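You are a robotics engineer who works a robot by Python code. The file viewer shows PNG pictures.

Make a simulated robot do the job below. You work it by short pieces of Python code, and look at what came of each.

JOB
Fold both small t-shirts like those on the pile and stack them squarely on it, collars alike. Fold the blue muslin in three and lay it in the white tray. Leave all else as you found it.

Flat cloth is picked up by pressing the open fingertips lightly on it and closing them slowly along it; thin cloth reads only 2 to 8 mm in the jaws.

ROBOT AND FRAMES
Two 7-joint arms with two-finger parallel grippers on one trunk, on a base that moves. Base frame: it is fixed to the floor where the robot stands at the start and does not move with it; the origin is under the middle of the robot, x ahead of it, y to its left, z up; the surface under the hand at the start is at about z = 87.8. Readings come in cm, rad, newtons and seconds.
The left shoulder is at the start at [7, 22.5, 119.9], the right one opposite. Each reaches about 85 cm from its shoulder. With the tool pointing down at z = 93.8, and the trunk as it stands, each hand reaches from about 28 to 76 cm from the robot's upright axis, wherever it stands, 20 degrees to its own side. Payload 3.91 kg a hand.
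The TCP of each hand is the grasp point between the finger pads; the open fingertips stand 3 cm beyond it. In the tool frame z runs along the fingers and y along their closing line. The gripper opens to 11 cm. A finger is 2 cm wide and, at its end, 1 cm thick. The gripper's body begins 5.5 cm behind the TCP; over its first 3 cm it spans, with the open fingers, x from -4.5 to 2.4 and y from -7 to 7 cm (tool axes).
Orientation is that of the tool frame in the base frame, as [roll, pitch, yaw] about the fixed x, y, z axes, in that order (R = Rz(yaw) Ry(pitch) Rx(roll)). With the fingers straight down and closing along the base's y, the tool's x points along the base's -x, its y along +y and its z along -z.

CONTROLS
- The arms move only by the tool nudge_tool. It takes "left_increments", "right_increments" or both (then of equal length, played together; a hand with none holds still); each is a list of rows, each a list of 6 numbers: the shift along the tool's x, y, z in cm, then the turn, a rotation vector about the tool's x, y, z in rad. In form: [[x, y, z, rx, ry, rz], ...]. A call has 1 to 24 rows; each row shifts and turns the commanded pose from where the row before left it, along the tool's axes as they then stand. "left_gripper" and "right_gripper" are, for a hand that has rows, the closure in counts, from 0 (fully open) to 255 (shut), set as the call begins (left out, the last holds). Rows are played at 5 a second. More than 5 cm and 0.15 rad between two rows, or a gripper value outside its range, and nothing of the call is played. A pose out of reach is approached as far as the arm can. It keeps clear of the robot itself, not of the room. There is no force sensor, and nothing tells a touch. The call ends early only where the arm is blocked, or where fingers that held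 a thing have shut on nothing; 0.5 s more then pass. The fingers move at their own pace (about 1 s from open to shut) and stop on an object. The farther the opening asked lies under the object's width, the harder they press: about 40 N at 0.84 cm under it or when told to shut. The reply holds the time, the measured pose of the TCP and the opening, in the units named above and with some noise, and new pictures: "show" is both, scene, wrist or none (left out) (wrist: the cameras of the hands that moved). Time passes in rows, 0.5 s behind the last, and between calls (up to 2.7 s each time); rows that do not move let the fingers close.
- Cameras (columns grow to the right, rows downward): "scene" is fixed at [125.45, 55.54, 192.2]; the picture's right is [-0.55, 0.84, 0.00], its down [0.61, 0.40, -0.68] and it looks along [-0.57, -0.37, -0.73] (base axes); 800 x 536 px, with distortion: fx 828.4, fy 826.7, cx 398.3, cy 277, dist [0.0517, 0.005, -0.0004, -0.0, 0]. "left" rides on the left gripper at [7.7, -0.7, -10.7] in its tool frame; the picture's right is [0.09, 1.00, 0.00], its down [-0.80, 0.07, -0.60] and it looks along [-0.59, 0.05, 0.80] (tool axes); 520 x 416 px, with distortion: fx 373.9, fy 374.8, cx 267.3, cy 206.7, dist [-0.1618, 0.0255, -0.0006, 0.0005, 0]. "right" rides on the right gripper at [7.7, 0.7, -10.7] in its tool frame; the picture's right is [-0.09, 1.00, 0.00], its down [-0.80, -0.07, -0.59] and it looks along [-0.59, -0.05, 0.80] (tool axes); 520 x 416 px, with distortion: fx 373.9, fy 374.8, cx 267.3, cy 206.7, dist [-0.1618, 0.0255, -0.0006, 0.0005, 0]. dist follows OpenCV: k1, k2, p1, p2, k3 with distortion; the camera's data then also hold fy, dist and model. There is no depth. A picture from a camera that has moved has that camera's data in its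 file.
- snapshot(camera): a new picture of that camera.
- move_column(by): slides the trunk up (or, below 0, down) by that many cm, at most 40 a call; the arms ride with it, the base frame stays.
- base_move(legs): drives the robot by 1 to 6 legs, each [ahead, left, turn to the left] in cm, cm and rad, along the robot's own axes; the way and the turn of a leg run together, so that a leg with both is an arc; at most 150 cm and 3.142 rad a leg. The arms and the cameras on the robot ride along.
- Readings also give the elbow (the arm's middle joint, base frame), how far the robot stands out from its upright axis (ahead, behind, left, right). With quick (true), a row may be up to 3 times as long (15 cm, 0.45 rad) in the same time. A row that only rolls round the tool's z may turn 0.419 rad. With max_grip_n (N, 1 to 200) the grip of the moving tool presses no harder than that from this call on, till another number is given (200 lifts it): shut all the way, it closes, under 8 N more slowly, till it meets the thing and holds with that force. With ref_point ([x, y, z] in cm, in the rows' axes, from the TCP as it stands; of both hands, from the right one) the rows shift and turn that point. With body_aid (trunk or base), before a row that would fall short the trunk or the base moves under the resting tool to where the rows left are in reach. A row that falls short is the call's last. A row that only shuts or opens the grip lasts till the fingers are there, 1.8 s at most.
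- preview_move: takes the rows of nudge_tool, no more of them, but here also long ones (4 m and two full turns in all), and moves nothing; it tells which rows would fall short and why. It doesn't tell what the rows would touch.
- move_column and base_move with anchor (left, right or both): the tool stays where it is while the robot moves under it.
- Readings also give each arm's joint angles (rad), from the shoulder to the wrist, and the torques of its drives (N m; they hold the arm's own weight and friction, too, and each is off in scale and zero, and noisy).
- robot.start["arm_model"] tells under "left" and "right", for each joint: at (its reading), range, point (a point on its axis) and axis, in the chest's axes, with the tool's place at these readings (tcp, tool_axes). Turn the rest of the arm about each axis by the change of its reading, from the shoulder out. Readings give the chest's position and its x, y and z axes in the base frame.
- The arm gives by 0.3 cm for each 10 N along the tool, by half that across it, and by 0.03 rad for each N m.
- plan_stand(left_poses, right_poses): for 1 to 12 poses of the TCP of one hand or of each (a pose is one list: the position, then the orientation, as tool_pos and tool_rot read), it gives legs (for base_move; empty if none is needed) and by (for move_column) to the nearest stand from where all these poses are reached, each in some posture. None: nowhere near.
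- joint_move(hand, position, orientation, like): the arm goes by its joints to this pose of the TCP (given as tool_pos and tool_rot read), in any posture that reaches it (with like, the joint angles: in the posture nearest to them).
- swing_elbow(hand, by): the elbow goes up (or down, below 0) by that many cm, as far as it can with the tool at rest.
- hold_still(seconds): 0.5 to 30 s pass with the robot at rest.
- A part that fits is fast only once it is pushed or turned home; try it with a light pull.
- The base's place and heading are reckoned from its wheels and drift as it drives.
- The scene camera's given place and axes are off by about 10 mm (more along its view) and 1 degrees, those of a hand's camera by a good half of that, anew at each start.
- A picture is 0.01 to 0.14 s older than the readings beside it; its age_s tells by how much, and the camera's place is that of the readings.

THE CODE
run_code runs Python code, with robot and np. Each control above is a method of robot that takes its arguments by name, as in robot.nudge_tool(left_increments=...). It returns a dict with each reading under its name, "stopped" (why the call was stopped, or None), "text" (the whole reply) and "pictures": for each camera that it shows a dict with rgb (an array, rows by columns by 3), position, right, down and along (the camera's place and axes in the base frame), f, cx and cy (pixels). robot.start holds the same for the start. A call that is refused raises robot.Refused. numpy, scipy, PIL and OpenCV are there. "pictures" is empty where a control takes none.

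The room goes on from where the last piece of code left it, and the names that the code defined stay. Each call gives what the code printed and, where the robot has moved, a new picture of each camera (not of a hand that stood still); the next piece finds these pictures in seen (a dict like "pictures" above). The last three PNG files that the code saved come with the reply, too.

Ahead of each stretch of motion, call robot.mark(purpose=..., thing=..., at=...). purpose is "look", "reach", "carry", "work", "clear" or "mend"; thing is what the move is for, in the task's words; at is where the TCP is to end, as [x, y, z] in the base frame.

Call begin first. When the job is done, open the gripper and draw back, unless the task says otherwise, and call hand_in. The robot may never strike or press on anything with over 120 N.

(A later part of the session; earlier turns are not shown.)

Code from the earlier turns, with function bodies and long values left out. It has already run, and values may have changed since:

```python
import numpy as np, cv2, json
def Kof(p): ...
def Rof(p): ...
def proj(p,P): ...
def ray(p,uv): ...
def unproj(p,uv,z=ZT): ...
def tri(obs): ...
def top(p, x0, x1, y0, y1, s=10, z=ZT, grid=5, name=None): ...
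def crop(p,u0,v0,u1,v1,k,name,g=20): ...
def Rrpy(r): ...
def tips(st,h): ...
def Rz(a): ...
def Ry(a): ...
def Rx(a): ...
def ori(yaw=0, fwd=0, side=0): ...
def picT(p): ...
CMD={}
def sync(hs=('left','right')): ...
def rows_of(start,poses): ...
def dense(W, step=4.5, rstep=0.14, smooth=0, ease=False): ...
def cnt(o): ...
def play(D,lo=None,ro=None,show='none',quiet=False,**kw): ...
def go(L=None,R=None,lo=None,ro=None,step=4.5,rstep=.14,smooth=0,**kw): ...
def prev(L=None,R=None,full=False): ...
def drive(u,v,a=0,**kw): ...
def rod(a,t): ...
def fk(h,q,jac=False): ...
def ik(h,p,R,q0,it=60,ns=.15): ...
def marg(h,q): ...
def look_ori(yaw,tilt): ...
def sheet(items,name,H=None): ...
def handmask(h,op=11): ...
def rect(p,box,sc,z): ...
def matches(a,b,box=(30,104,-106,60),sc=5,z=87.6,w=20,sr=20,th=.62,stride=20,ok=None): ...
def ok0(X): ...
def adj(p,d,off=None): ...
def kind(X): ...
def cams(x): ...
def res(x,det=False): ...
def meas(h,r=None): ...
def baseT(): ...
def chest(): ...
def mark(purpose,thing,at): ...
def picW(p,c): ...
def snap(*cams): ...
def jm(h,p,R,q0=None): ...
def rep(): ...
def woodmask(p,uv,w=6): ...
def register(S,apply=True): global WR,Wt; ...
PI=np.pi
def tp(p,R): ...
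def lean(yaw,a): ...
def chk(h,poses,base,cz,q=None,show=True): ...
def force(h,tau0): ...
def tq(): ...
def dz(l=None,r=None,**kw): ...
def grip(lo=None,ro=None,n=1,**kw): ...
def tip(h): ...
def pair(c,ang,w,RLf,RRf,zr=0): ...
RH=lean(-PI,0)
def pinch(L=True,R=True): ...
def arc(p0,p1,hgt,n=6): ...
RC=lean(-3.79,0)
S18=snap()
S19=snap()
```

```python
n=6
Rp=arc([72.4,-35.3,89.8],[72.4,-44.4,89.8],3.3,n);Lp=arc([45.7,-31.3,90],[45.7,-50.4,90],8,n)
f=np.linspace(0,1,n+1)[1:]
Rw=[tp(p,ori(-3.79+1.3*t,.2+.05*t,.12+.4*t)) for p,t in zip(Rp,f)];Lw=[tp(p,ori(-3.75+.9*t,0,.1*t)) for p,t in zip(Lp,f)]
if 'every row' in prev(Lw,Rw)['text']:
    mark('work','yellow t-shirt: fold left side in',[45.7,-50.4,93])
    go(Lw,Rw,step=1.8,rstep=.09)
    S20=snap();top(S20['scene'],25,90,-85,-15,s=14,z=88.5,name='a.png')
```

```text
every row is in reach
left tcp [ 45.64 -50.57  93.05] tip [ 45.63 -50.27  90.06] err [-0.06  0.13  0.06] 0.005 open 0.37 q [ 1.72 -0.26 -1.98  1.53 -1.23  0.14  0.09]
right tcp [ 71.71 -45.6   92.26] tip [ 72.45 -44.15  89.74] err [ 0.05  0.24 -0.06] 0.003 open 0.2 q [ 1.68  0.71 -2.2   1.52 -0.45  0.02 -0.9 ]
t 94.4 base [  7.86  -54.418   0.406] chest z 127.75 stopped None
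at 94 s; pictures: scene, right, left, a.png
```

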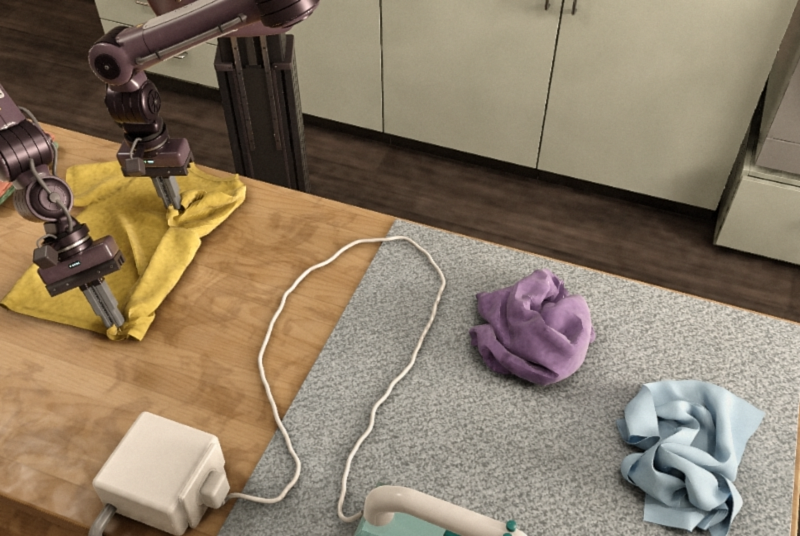

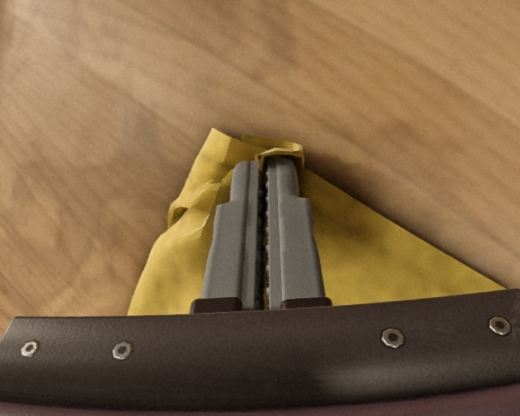

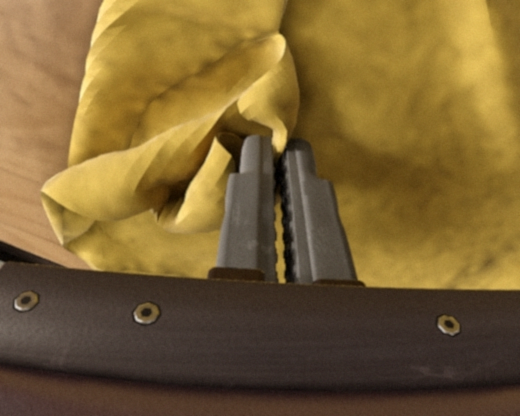

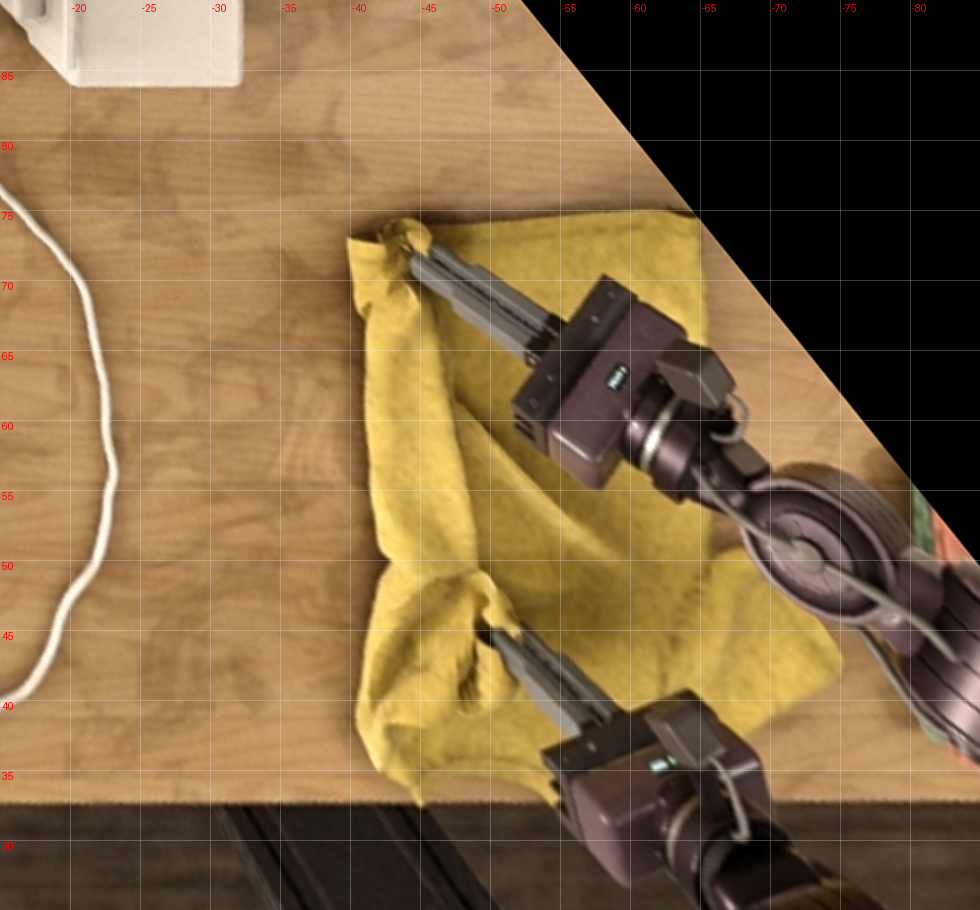

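```python
mark('clear','yellow t-shirt',[48,-50,106])
grip(2.5,2.5,max_grip_n=200,quiet=True)
go([tp([45.7,-52,90.3],CMD['left'][1]),tp([46,-52.5,96],CMD['left'][1]),tp([50,-45,104],lean(-PI,.1))],[tp([72.4,-46.5,90],CMD['right'][1]),tp([71,-50,96],CMD['right'][1]),tp([67,-66,105],lean(-PI,.15))],step=[1.2,3,4],smooth=1)
S21=snap();top(S21['scene'],25,90,-85,-15,s=14,z=88.5,name='a.png');crop(S21['left'],0,0,520,290,3,'b.png')
```

```text
left tcp [ 49.61 -44.81 107.03] tip [ 49.92 -44.8  104.05] err [-0.09  0.19  0.04] 0.006 open 2.45 q [ 2.05  0.03 -1.87  1.72 -1.19  0.32 -0.27]
right tcp [ 66.59 -65.84 107.96] tip [ 67.04 -65.84 104.99] err [ 0.04  0.16 -0.01] 0.002 open 2.52 q [ 2.2   1.04 -2.17  1.84 -1.39  0.14 -0.43]
t 97.8 base [  7.86  -54.418   0.406] chest z 127.81 stopped None
at 98 s; pictures: scene, right, left, a.png, b.png
```

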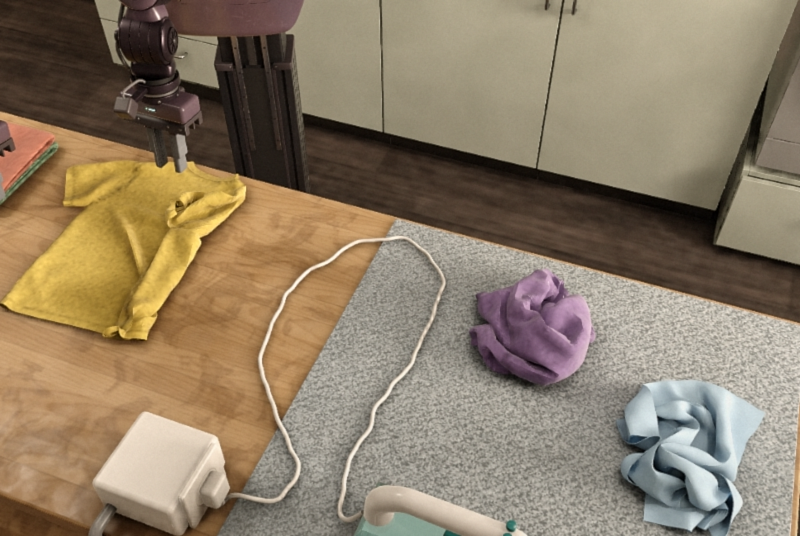

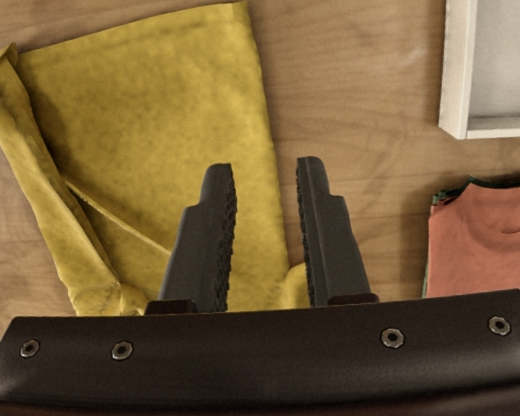

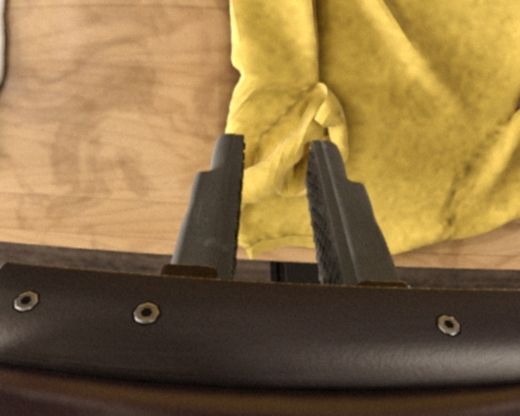

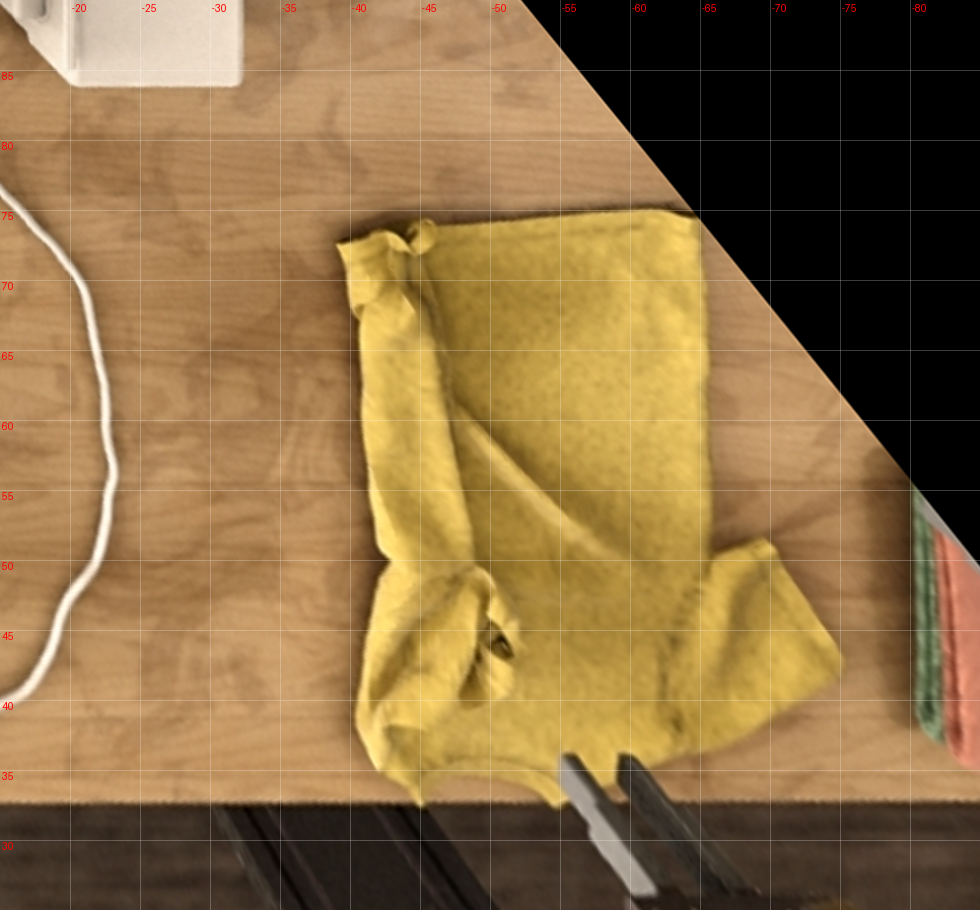

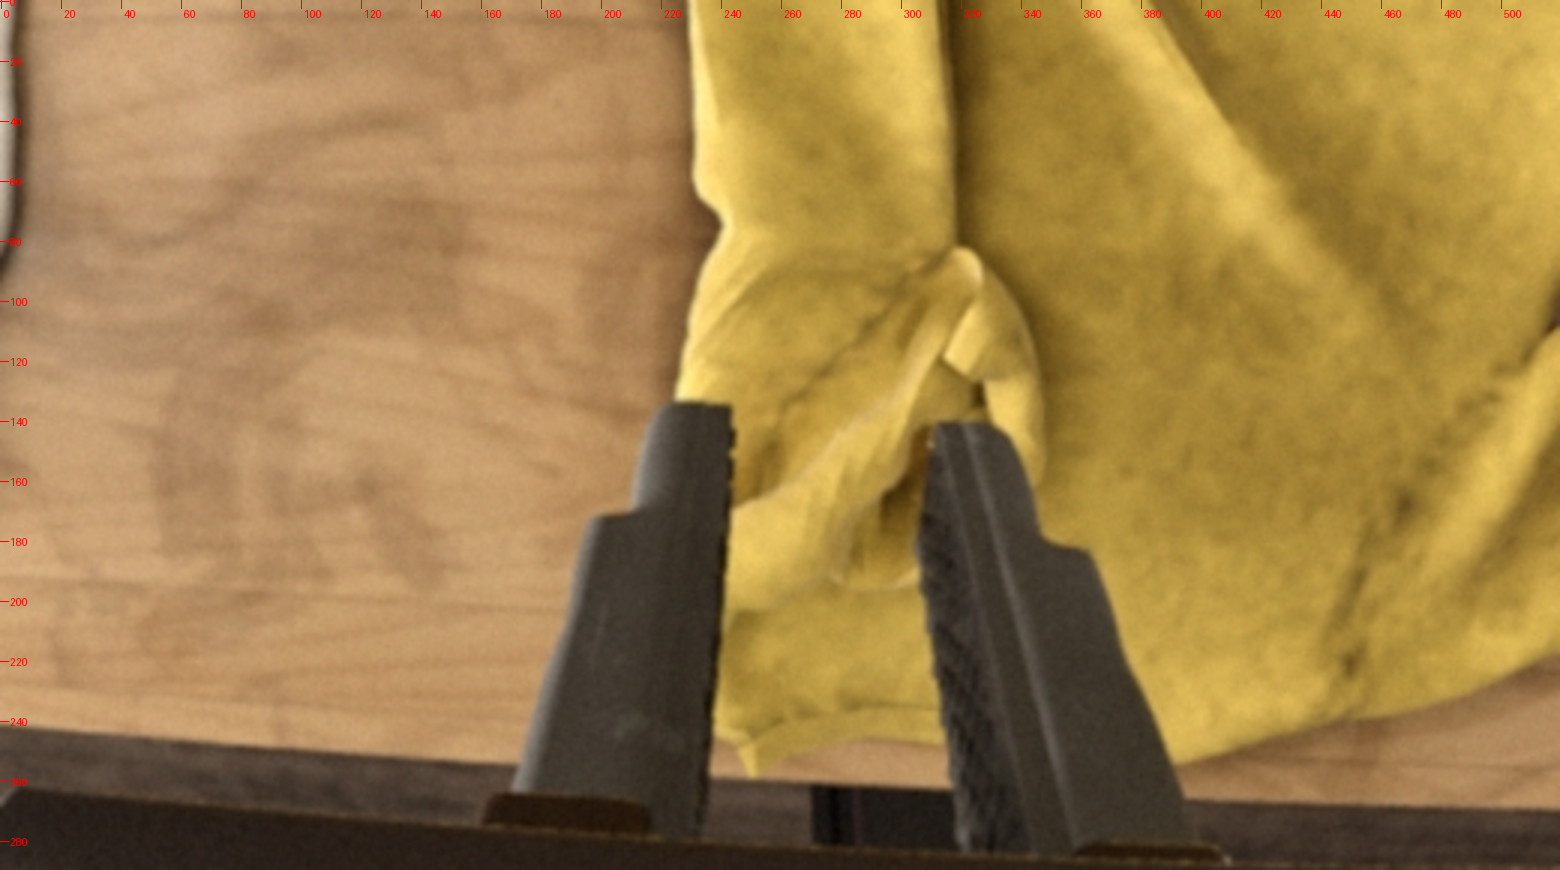

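```python
crop(S21['scene'],150,160,260,250,12,'b.png',10);crop(S20['left'],20,0,330,280,4,'a.png');crop(S21['scene'],90,270,190,350,10,'c.png',10)
```

```text
at 98 s; pictures: b.png, a.png, c.png
```

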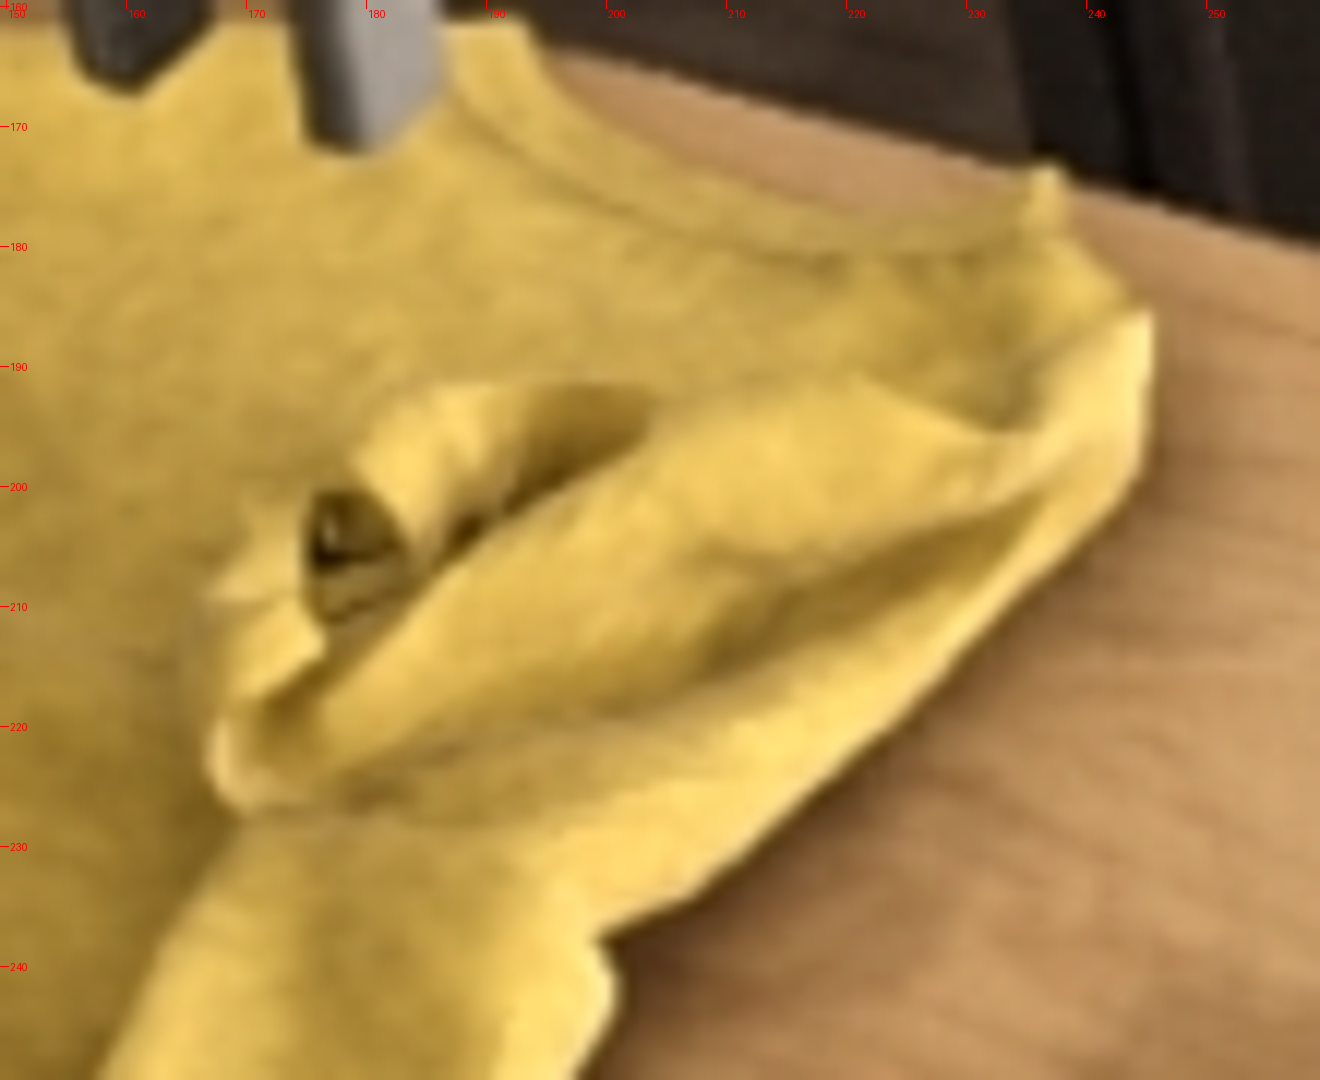

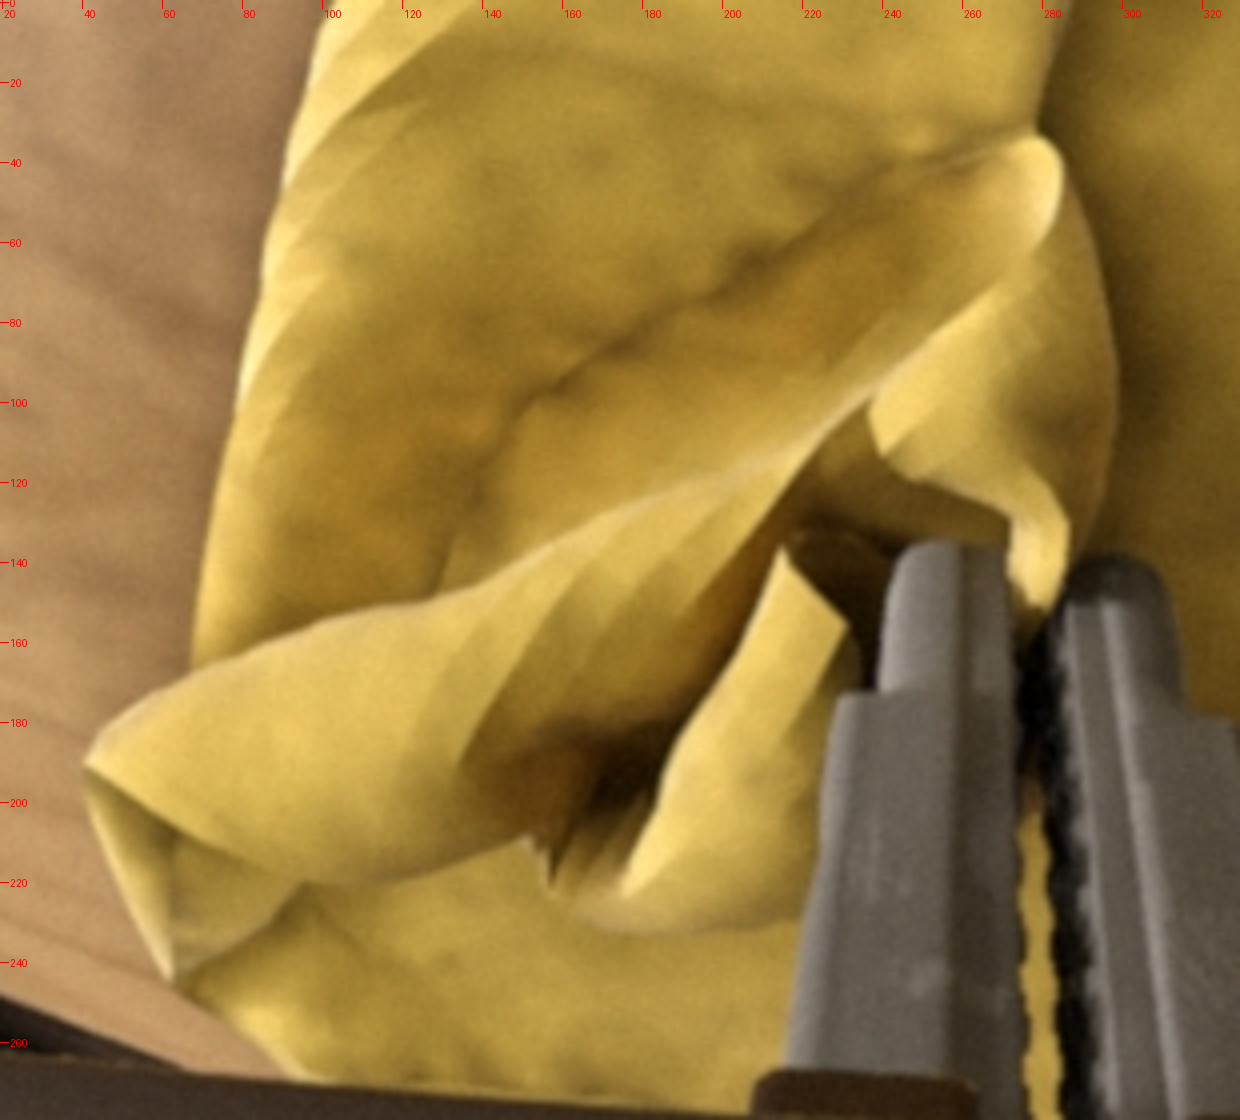

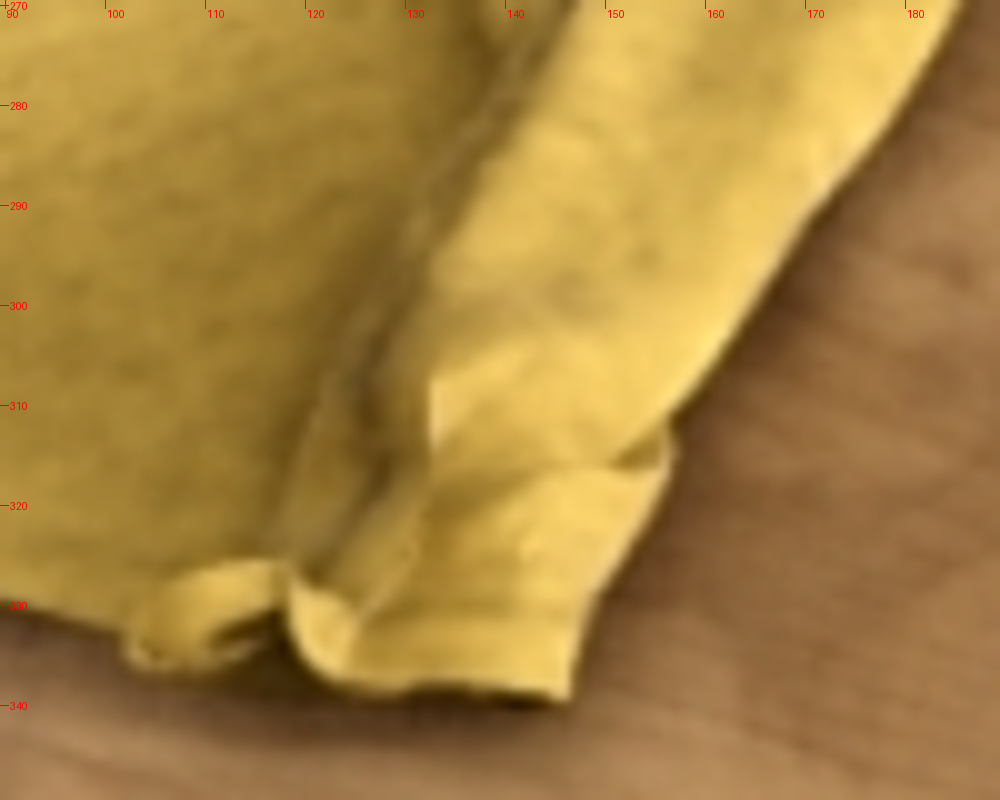

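```python
print(tri([(S20['left'],(215,136)),(S21['scene'],(184,207))]))
print(tri([(S20['left'],(176,222)),(S21['scene'],(190,192))]))
print(tri([(S20['left'],(41,190)),(S21['scene'],(238,197))]))
print(tri([(S21['left'],(314,119)),(S21['scene'],(176,214))]))
print(tri([(S21['left'],(321,83)),(S21['scene'],(168,222))]))
top(S20['left'],33,55,-58,-36,s=32,z=90.3,name='t1.png',grid=2);top(S21['scene'],33,55,-58,-36,s=32,z=90.3,name='t2.png',grid=2);sheet(['t1.png','t2.png'],'a.png')
```

```text
(array([ 46.12995047, -47.7193367 ,  90.83832436]), [0.01726880509751104, 0.017268805097516816])
(array([ 43.59755504, -47.50637765,  92.70690545]), [0.285007910107555, 0.2850079101075736])
(array([ 39.87377355, -40.54547386,  90.22470255]), [0.07214041203017699, 0.07214041203015595])
(array([ 47.79262029, -48.34920167,  90.43073649]), [0.045459256053152694, 0.04545925605316069])
(array([ 50.51364844, -48.33087467,  90.86707478]), [0.09458318524706301, 0.09458318524706992])
at 98 s; pictures: t1.png, t2.png, a.png
```

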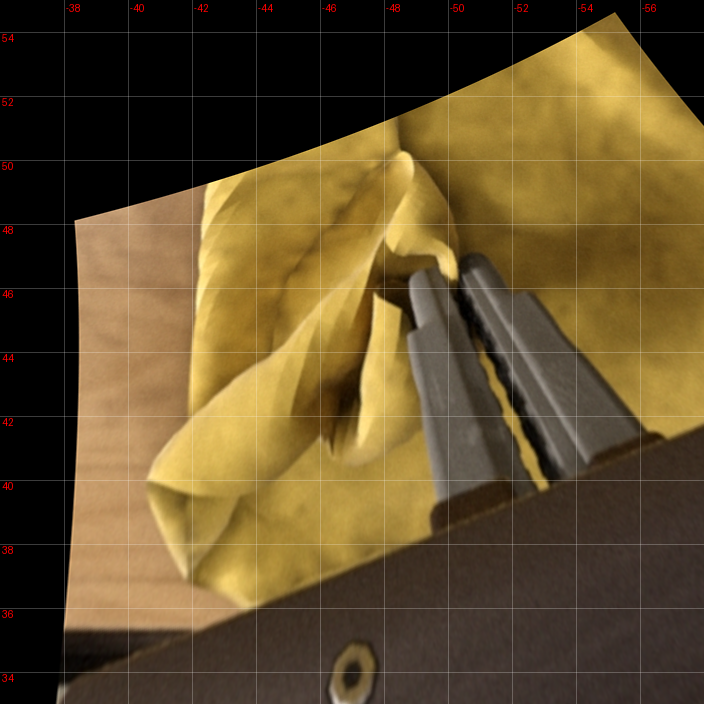

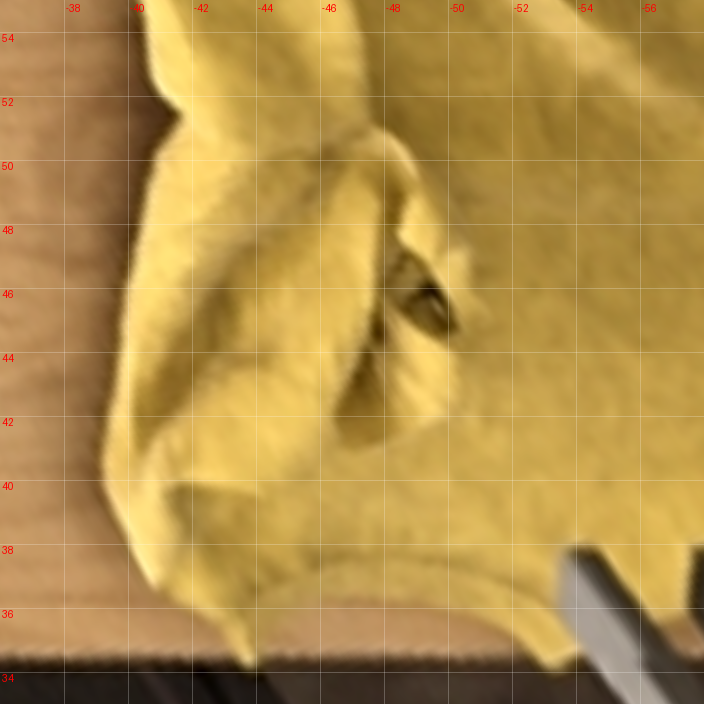

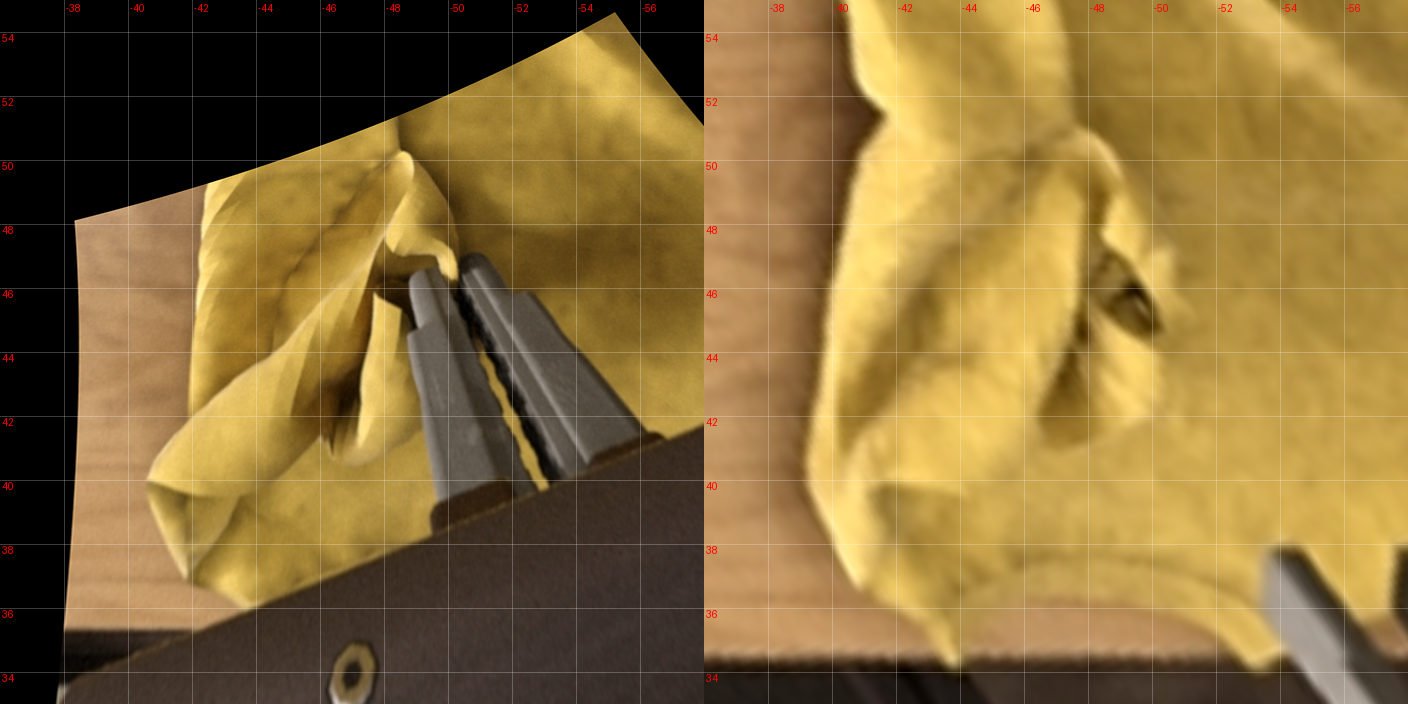

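```python
RS=lean(-PI-.15,0)
Lw=[tp([60,-30,104],lean(-2.6,.1)),tp([62,-27,103],lean(-2.0,0)),tp([62,-27,103],lean(-1.75,0))]
Rw=[tp([54,-60,100],RS),tp([44,-49.3,94],RS),tp([43.8,-49.3,89.4],RS)]
if 'every row' in prev(Lw,Rw)['text']:
    mark('mend','yellow t-shirt left sleeve',[43.8,-49.3,92.4])
    go(Lw,Rw,ro=3.8,lo=3.5,step=[4.5,4.5,1.5],smooth=1)
    S22=snap('right')
```

```text
every row is in reach
left tcp [ 61.86 -26.8  106.15] tip [ 61.85 -26.8  103.15] err [-0.14  0.2   0.15] 0.004 open 3.47 q [ 1.92  0.01 -2.13  0.98 -1.3   0.58  0.37]
right tcp [ 43.79 -49.08  92.34] tip [ 43.79 -49.08  89.34] err [-0.01  0.22 -0.06] 0.003 open 3.81 q [ 1.74  0.47 -2.09  2.11 -1.12 -0.09  0.57]
t 101.3 base [  7.86  -54.418   0.406] chest z 127.87 stopped None
at 101 s; pictures: scene, right, left
```

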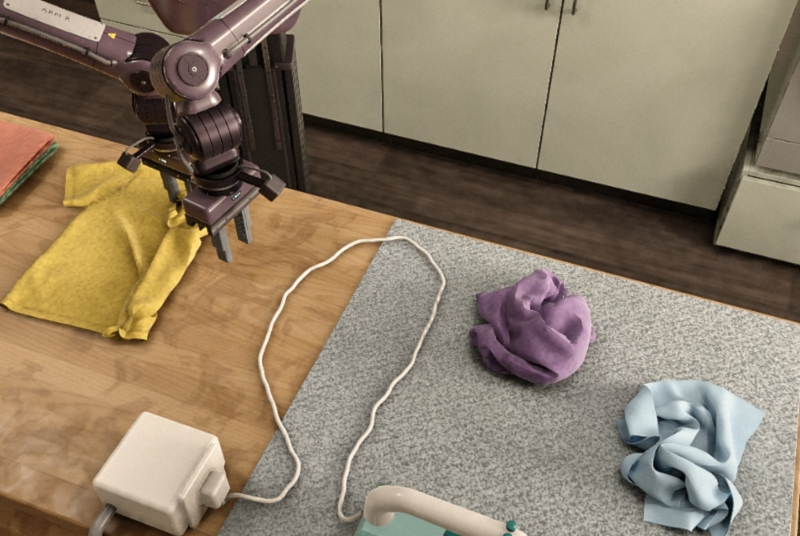

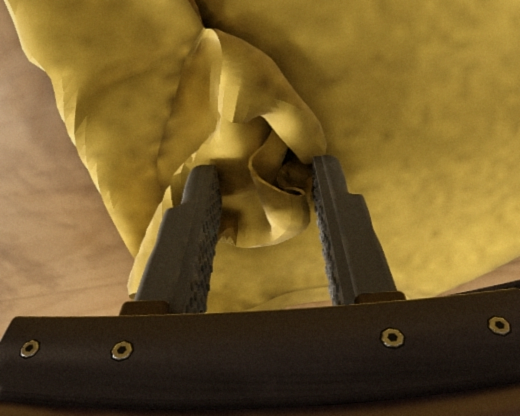

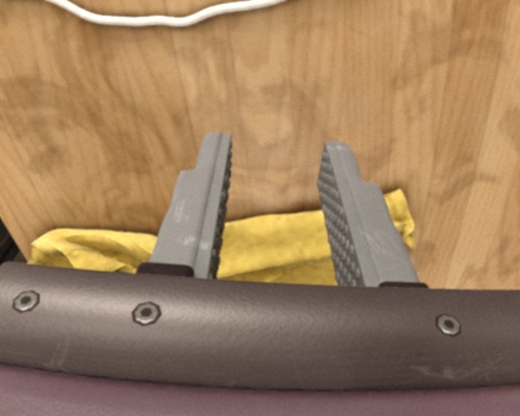

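```python
grip(ro=0,max_grip_n=12)
mark('mend','yellow t-shirt left sleeve',[41.8,-55,93])
go(R=[tp([43,-51,91],ori(-PI-.05,0,.15)),tp([41.6,-55.3,90],ori(-PI+.25,0,.3))],step=1.2)
S23=snap();top(S23['right'],30,56,-64,-36,s=30,z=89.3,name='a.png',grid=2)
```

```text
left tcp [ 61.85 -26.8  106.15] tip [ 61.84 -26.79 103.15] err [-0.15  0.2   0.15] 0.004 open 3.47 q [ 1.91  0.01 -2.13  0.98 -1.3   0.58  0.37]
right tcp [ 43.79 -49.08  92.34] tip [ 43.8  -49.07  89.34] err [-0.01  0.22 -0.06] 0.006 open 0.34 q [ 1.74  0.47 -2.09  2.12 -1.12 -0.1   0.57]
t 104.6 base [  7.86  -54.418   0.406] chest z 127.87 stopped None
left tcp [ 61.87 -26.8  106.13] tip [ 61.86 -26.8  103.13] err [-0.13  0.2   0.13] 0.004 open 3.47 q [ 1.91  0.01 -2.13  0.98 -1.3   0.59  0.37]
right tcp [ 41.61 -55.97  92.88] tip [ 41.61 -55.08  90.01] err [0.01 0.22 0.01] 0.003 open 0.34 q [ 1.66  1.09 -2.14  2.43 -0.89 -0.36 -0.26]
t 106.6 base [  7.86  -54.418   0.406] chest z 127.86 stopped None
at 107 s; pictures: scene, right, a.png
```

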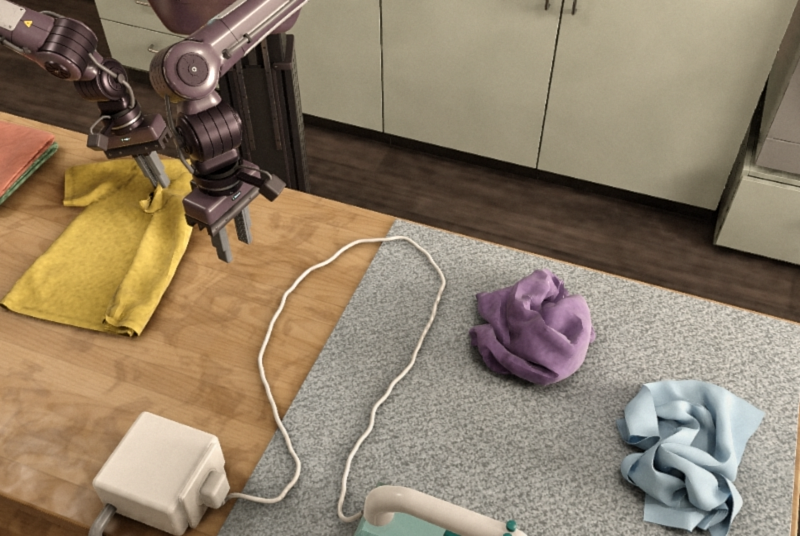

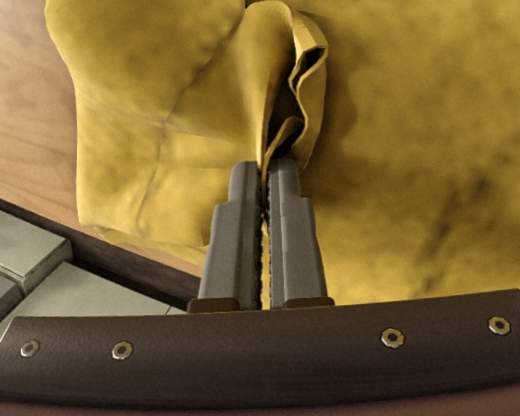

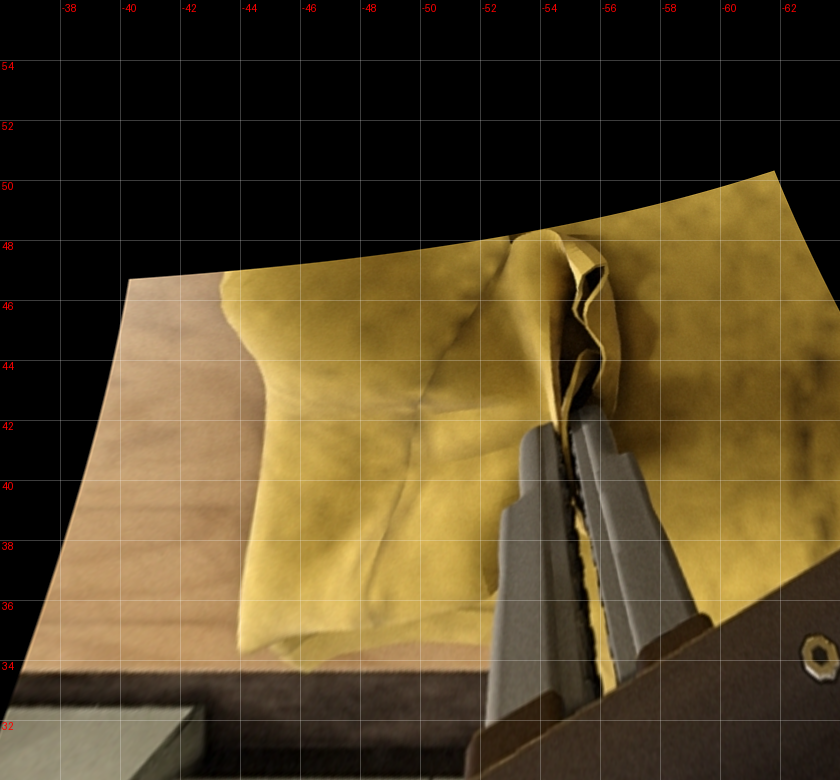

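```python
mark('mend','yellow t-shirt left side',[43,-49,93])
go(R=[tp([42,-53,93.5],ori(-PI+.2,0,.25)),tp([43,-45.5,94],ori(-PI+.1,0,.15)),tp([43.3,-48.6,89.8],ori(-PI+.1,0,.3))],L=[tp([60,-24,103],CMD['left'][1]),tp([52,-22,101],lean(-1.57,-.3)),tp([46,-24,99],lean(-1.57,-.4))],step=[2,3,2])
S24=snap();top(S24['right'],30,56,-64,-36,s=30,z=89.3,name='t1.png',grid=2);top(S24['scene'],30,56,-64,-36,s=30,z=89.3,name='t2.png',grid=2);sheet(['t1.png','t2.png'],'a.png')
```

```text
left tcp [ 45.79 -22.68 101.88] tip [ 45.8  -23.84  99.11] err [-0.21  0.15  0.12] 0.006 open 3.47 q [ 1.83  0.79 -1.95  1.75 -1.13  0.47  0.6 ]
right tcp [ 43.28 -49.28  92.6 ] tip [ 43.29 -48.41  89.73] err [-0.02  0.2  -0.07] 0.004 open 0.34 q [ 1.63  0.81 -2.04  2.27 -0.91 -0.3   0.06]
t 109.7 base [  7.86  -54.418   0.406] chest z 127.78 stopped None
at 110 s; pictures: scene, right, left, t1.png, t2.png, a.png
```

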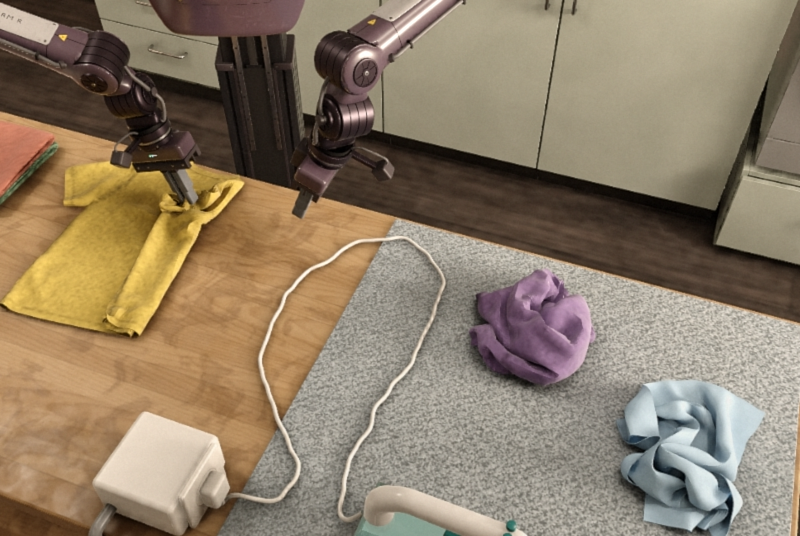

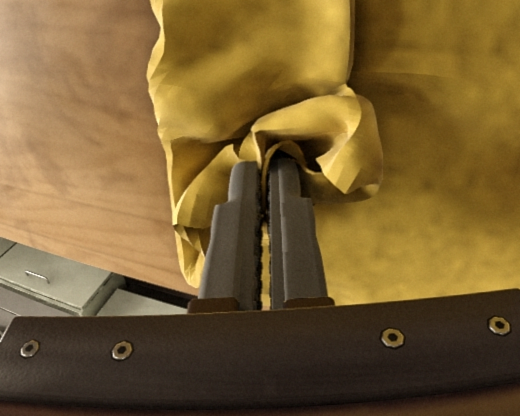

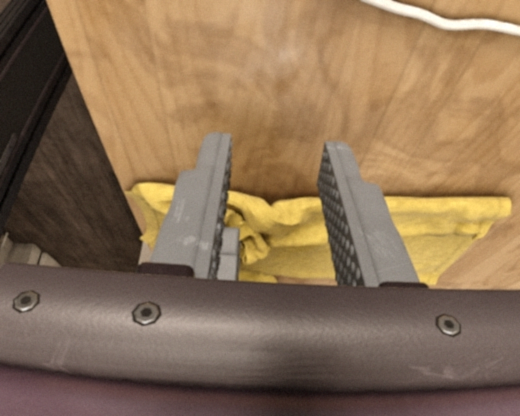

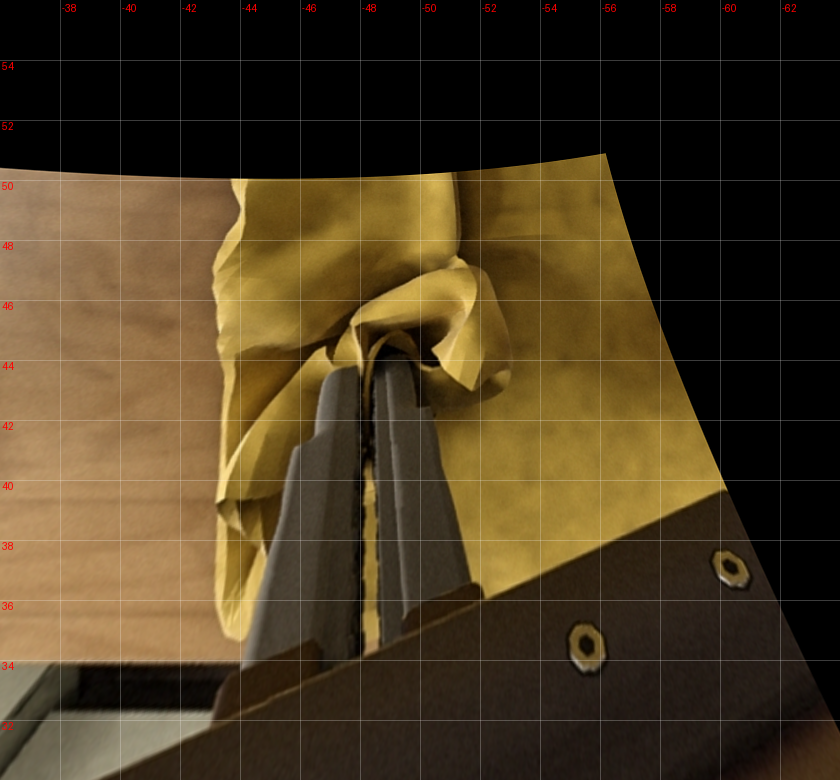

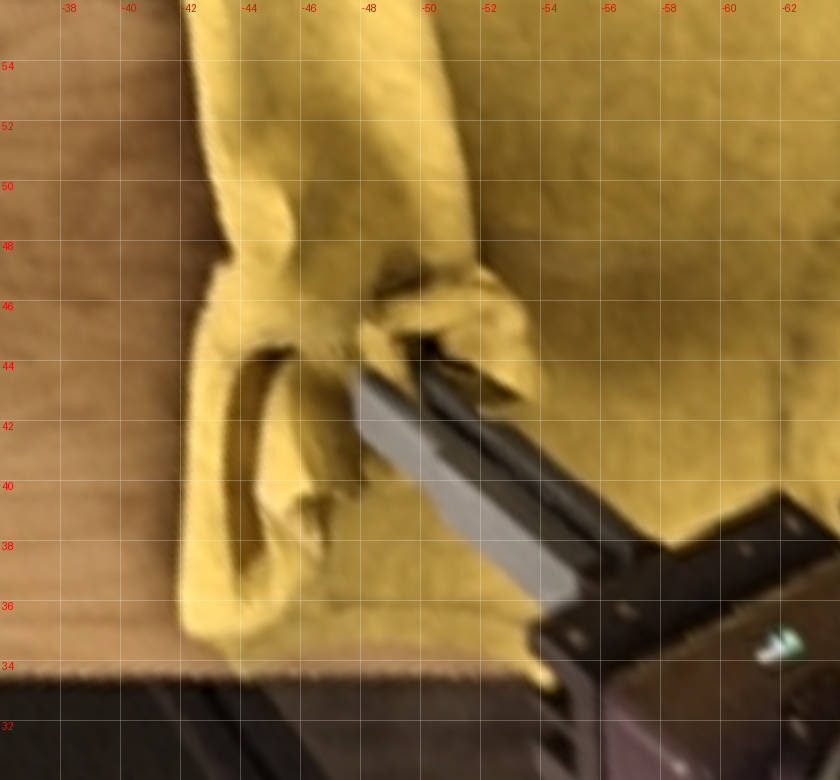

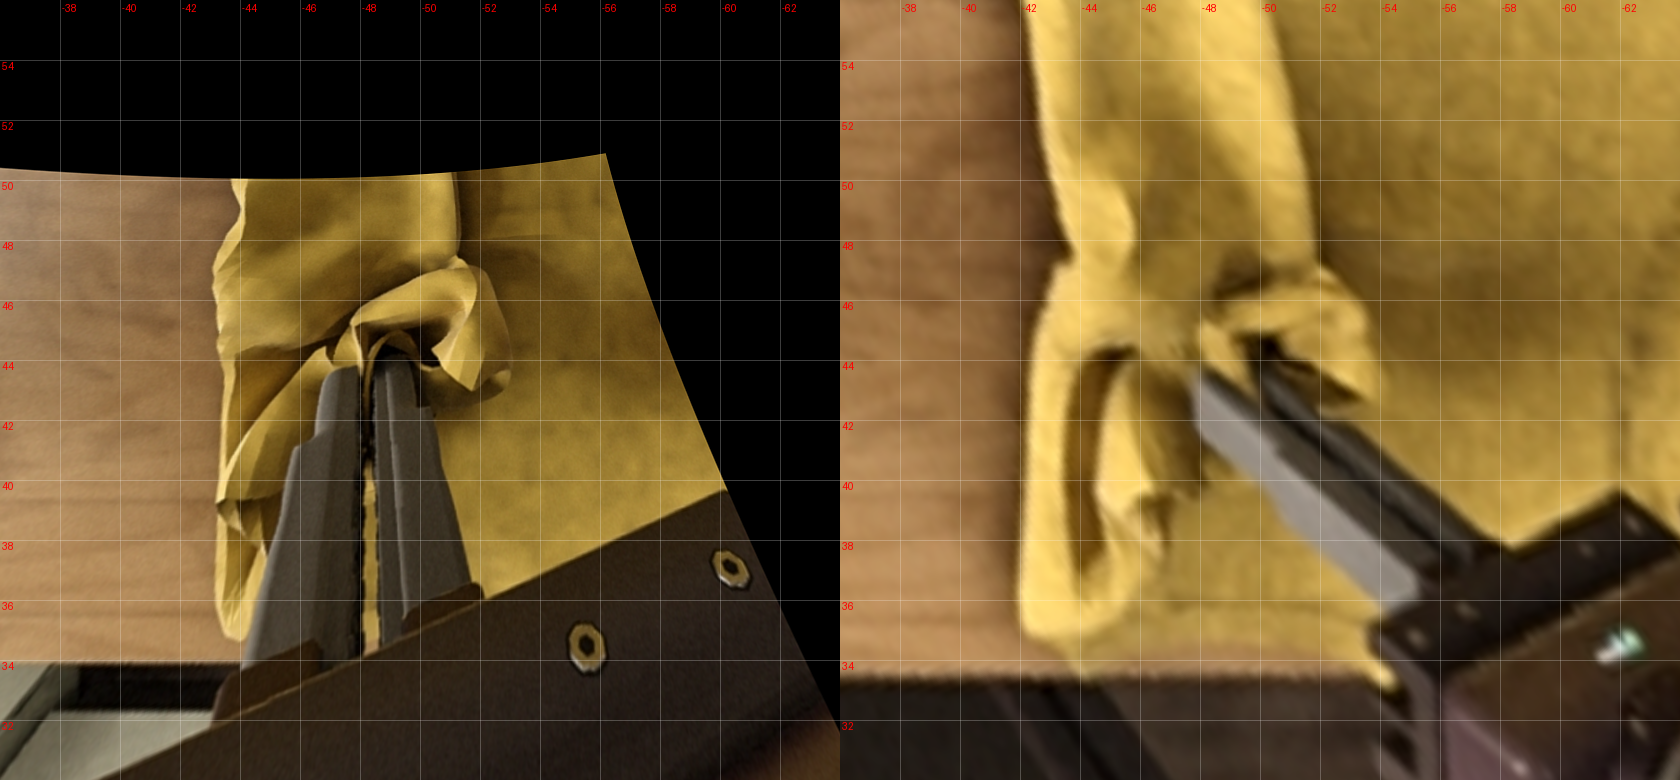

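```python
mark('mend','yellow t-shirt left sleeve',[42,-41,102])
go(R=[tp([42.5,-46,95],ori(-PI+.05,0,.3)),tp([41.5,-40.5,98.5],ori(-PI,0,.35))],L=[tp([45,-23,99],lean(-1.57,-.45)),tp([43,-24,99],lean(-1.57,-.45))],lo=6,step=2)
S25=snap();crop(S25['scene'],170,130,290,240,10,'a.png',10);crop(S25['left'],60,60,460,290,3,'b.png');crop(S25['right'],60,0,460,310,3,'c.png')
```

```text
left tcp [ 42.75 -22.52 101.8 ] tip [ 42.75 -23.82  99.1 ] err [-0.25  0.18  0.1 ] 0.004 open 5.95 q [ 1.82  0.91 -1.94  1.85 -1.12  0.48  0.59]
right tcp [ 41.4  -41.33 101.27] tip [ 41.42 -40.31  98.45] err [-0.1   0.2  -0.05] 0.005 open 0.34 q [ 1.76  0.58 -1.82  2.25 -1.05 -0.14  0.48]
t 111.9 base [  7.86  -54.418   0.406] chest z 127.85 stopped None
at 112 s; pictures: scene, right, left, a.png, b.png, c.png
```

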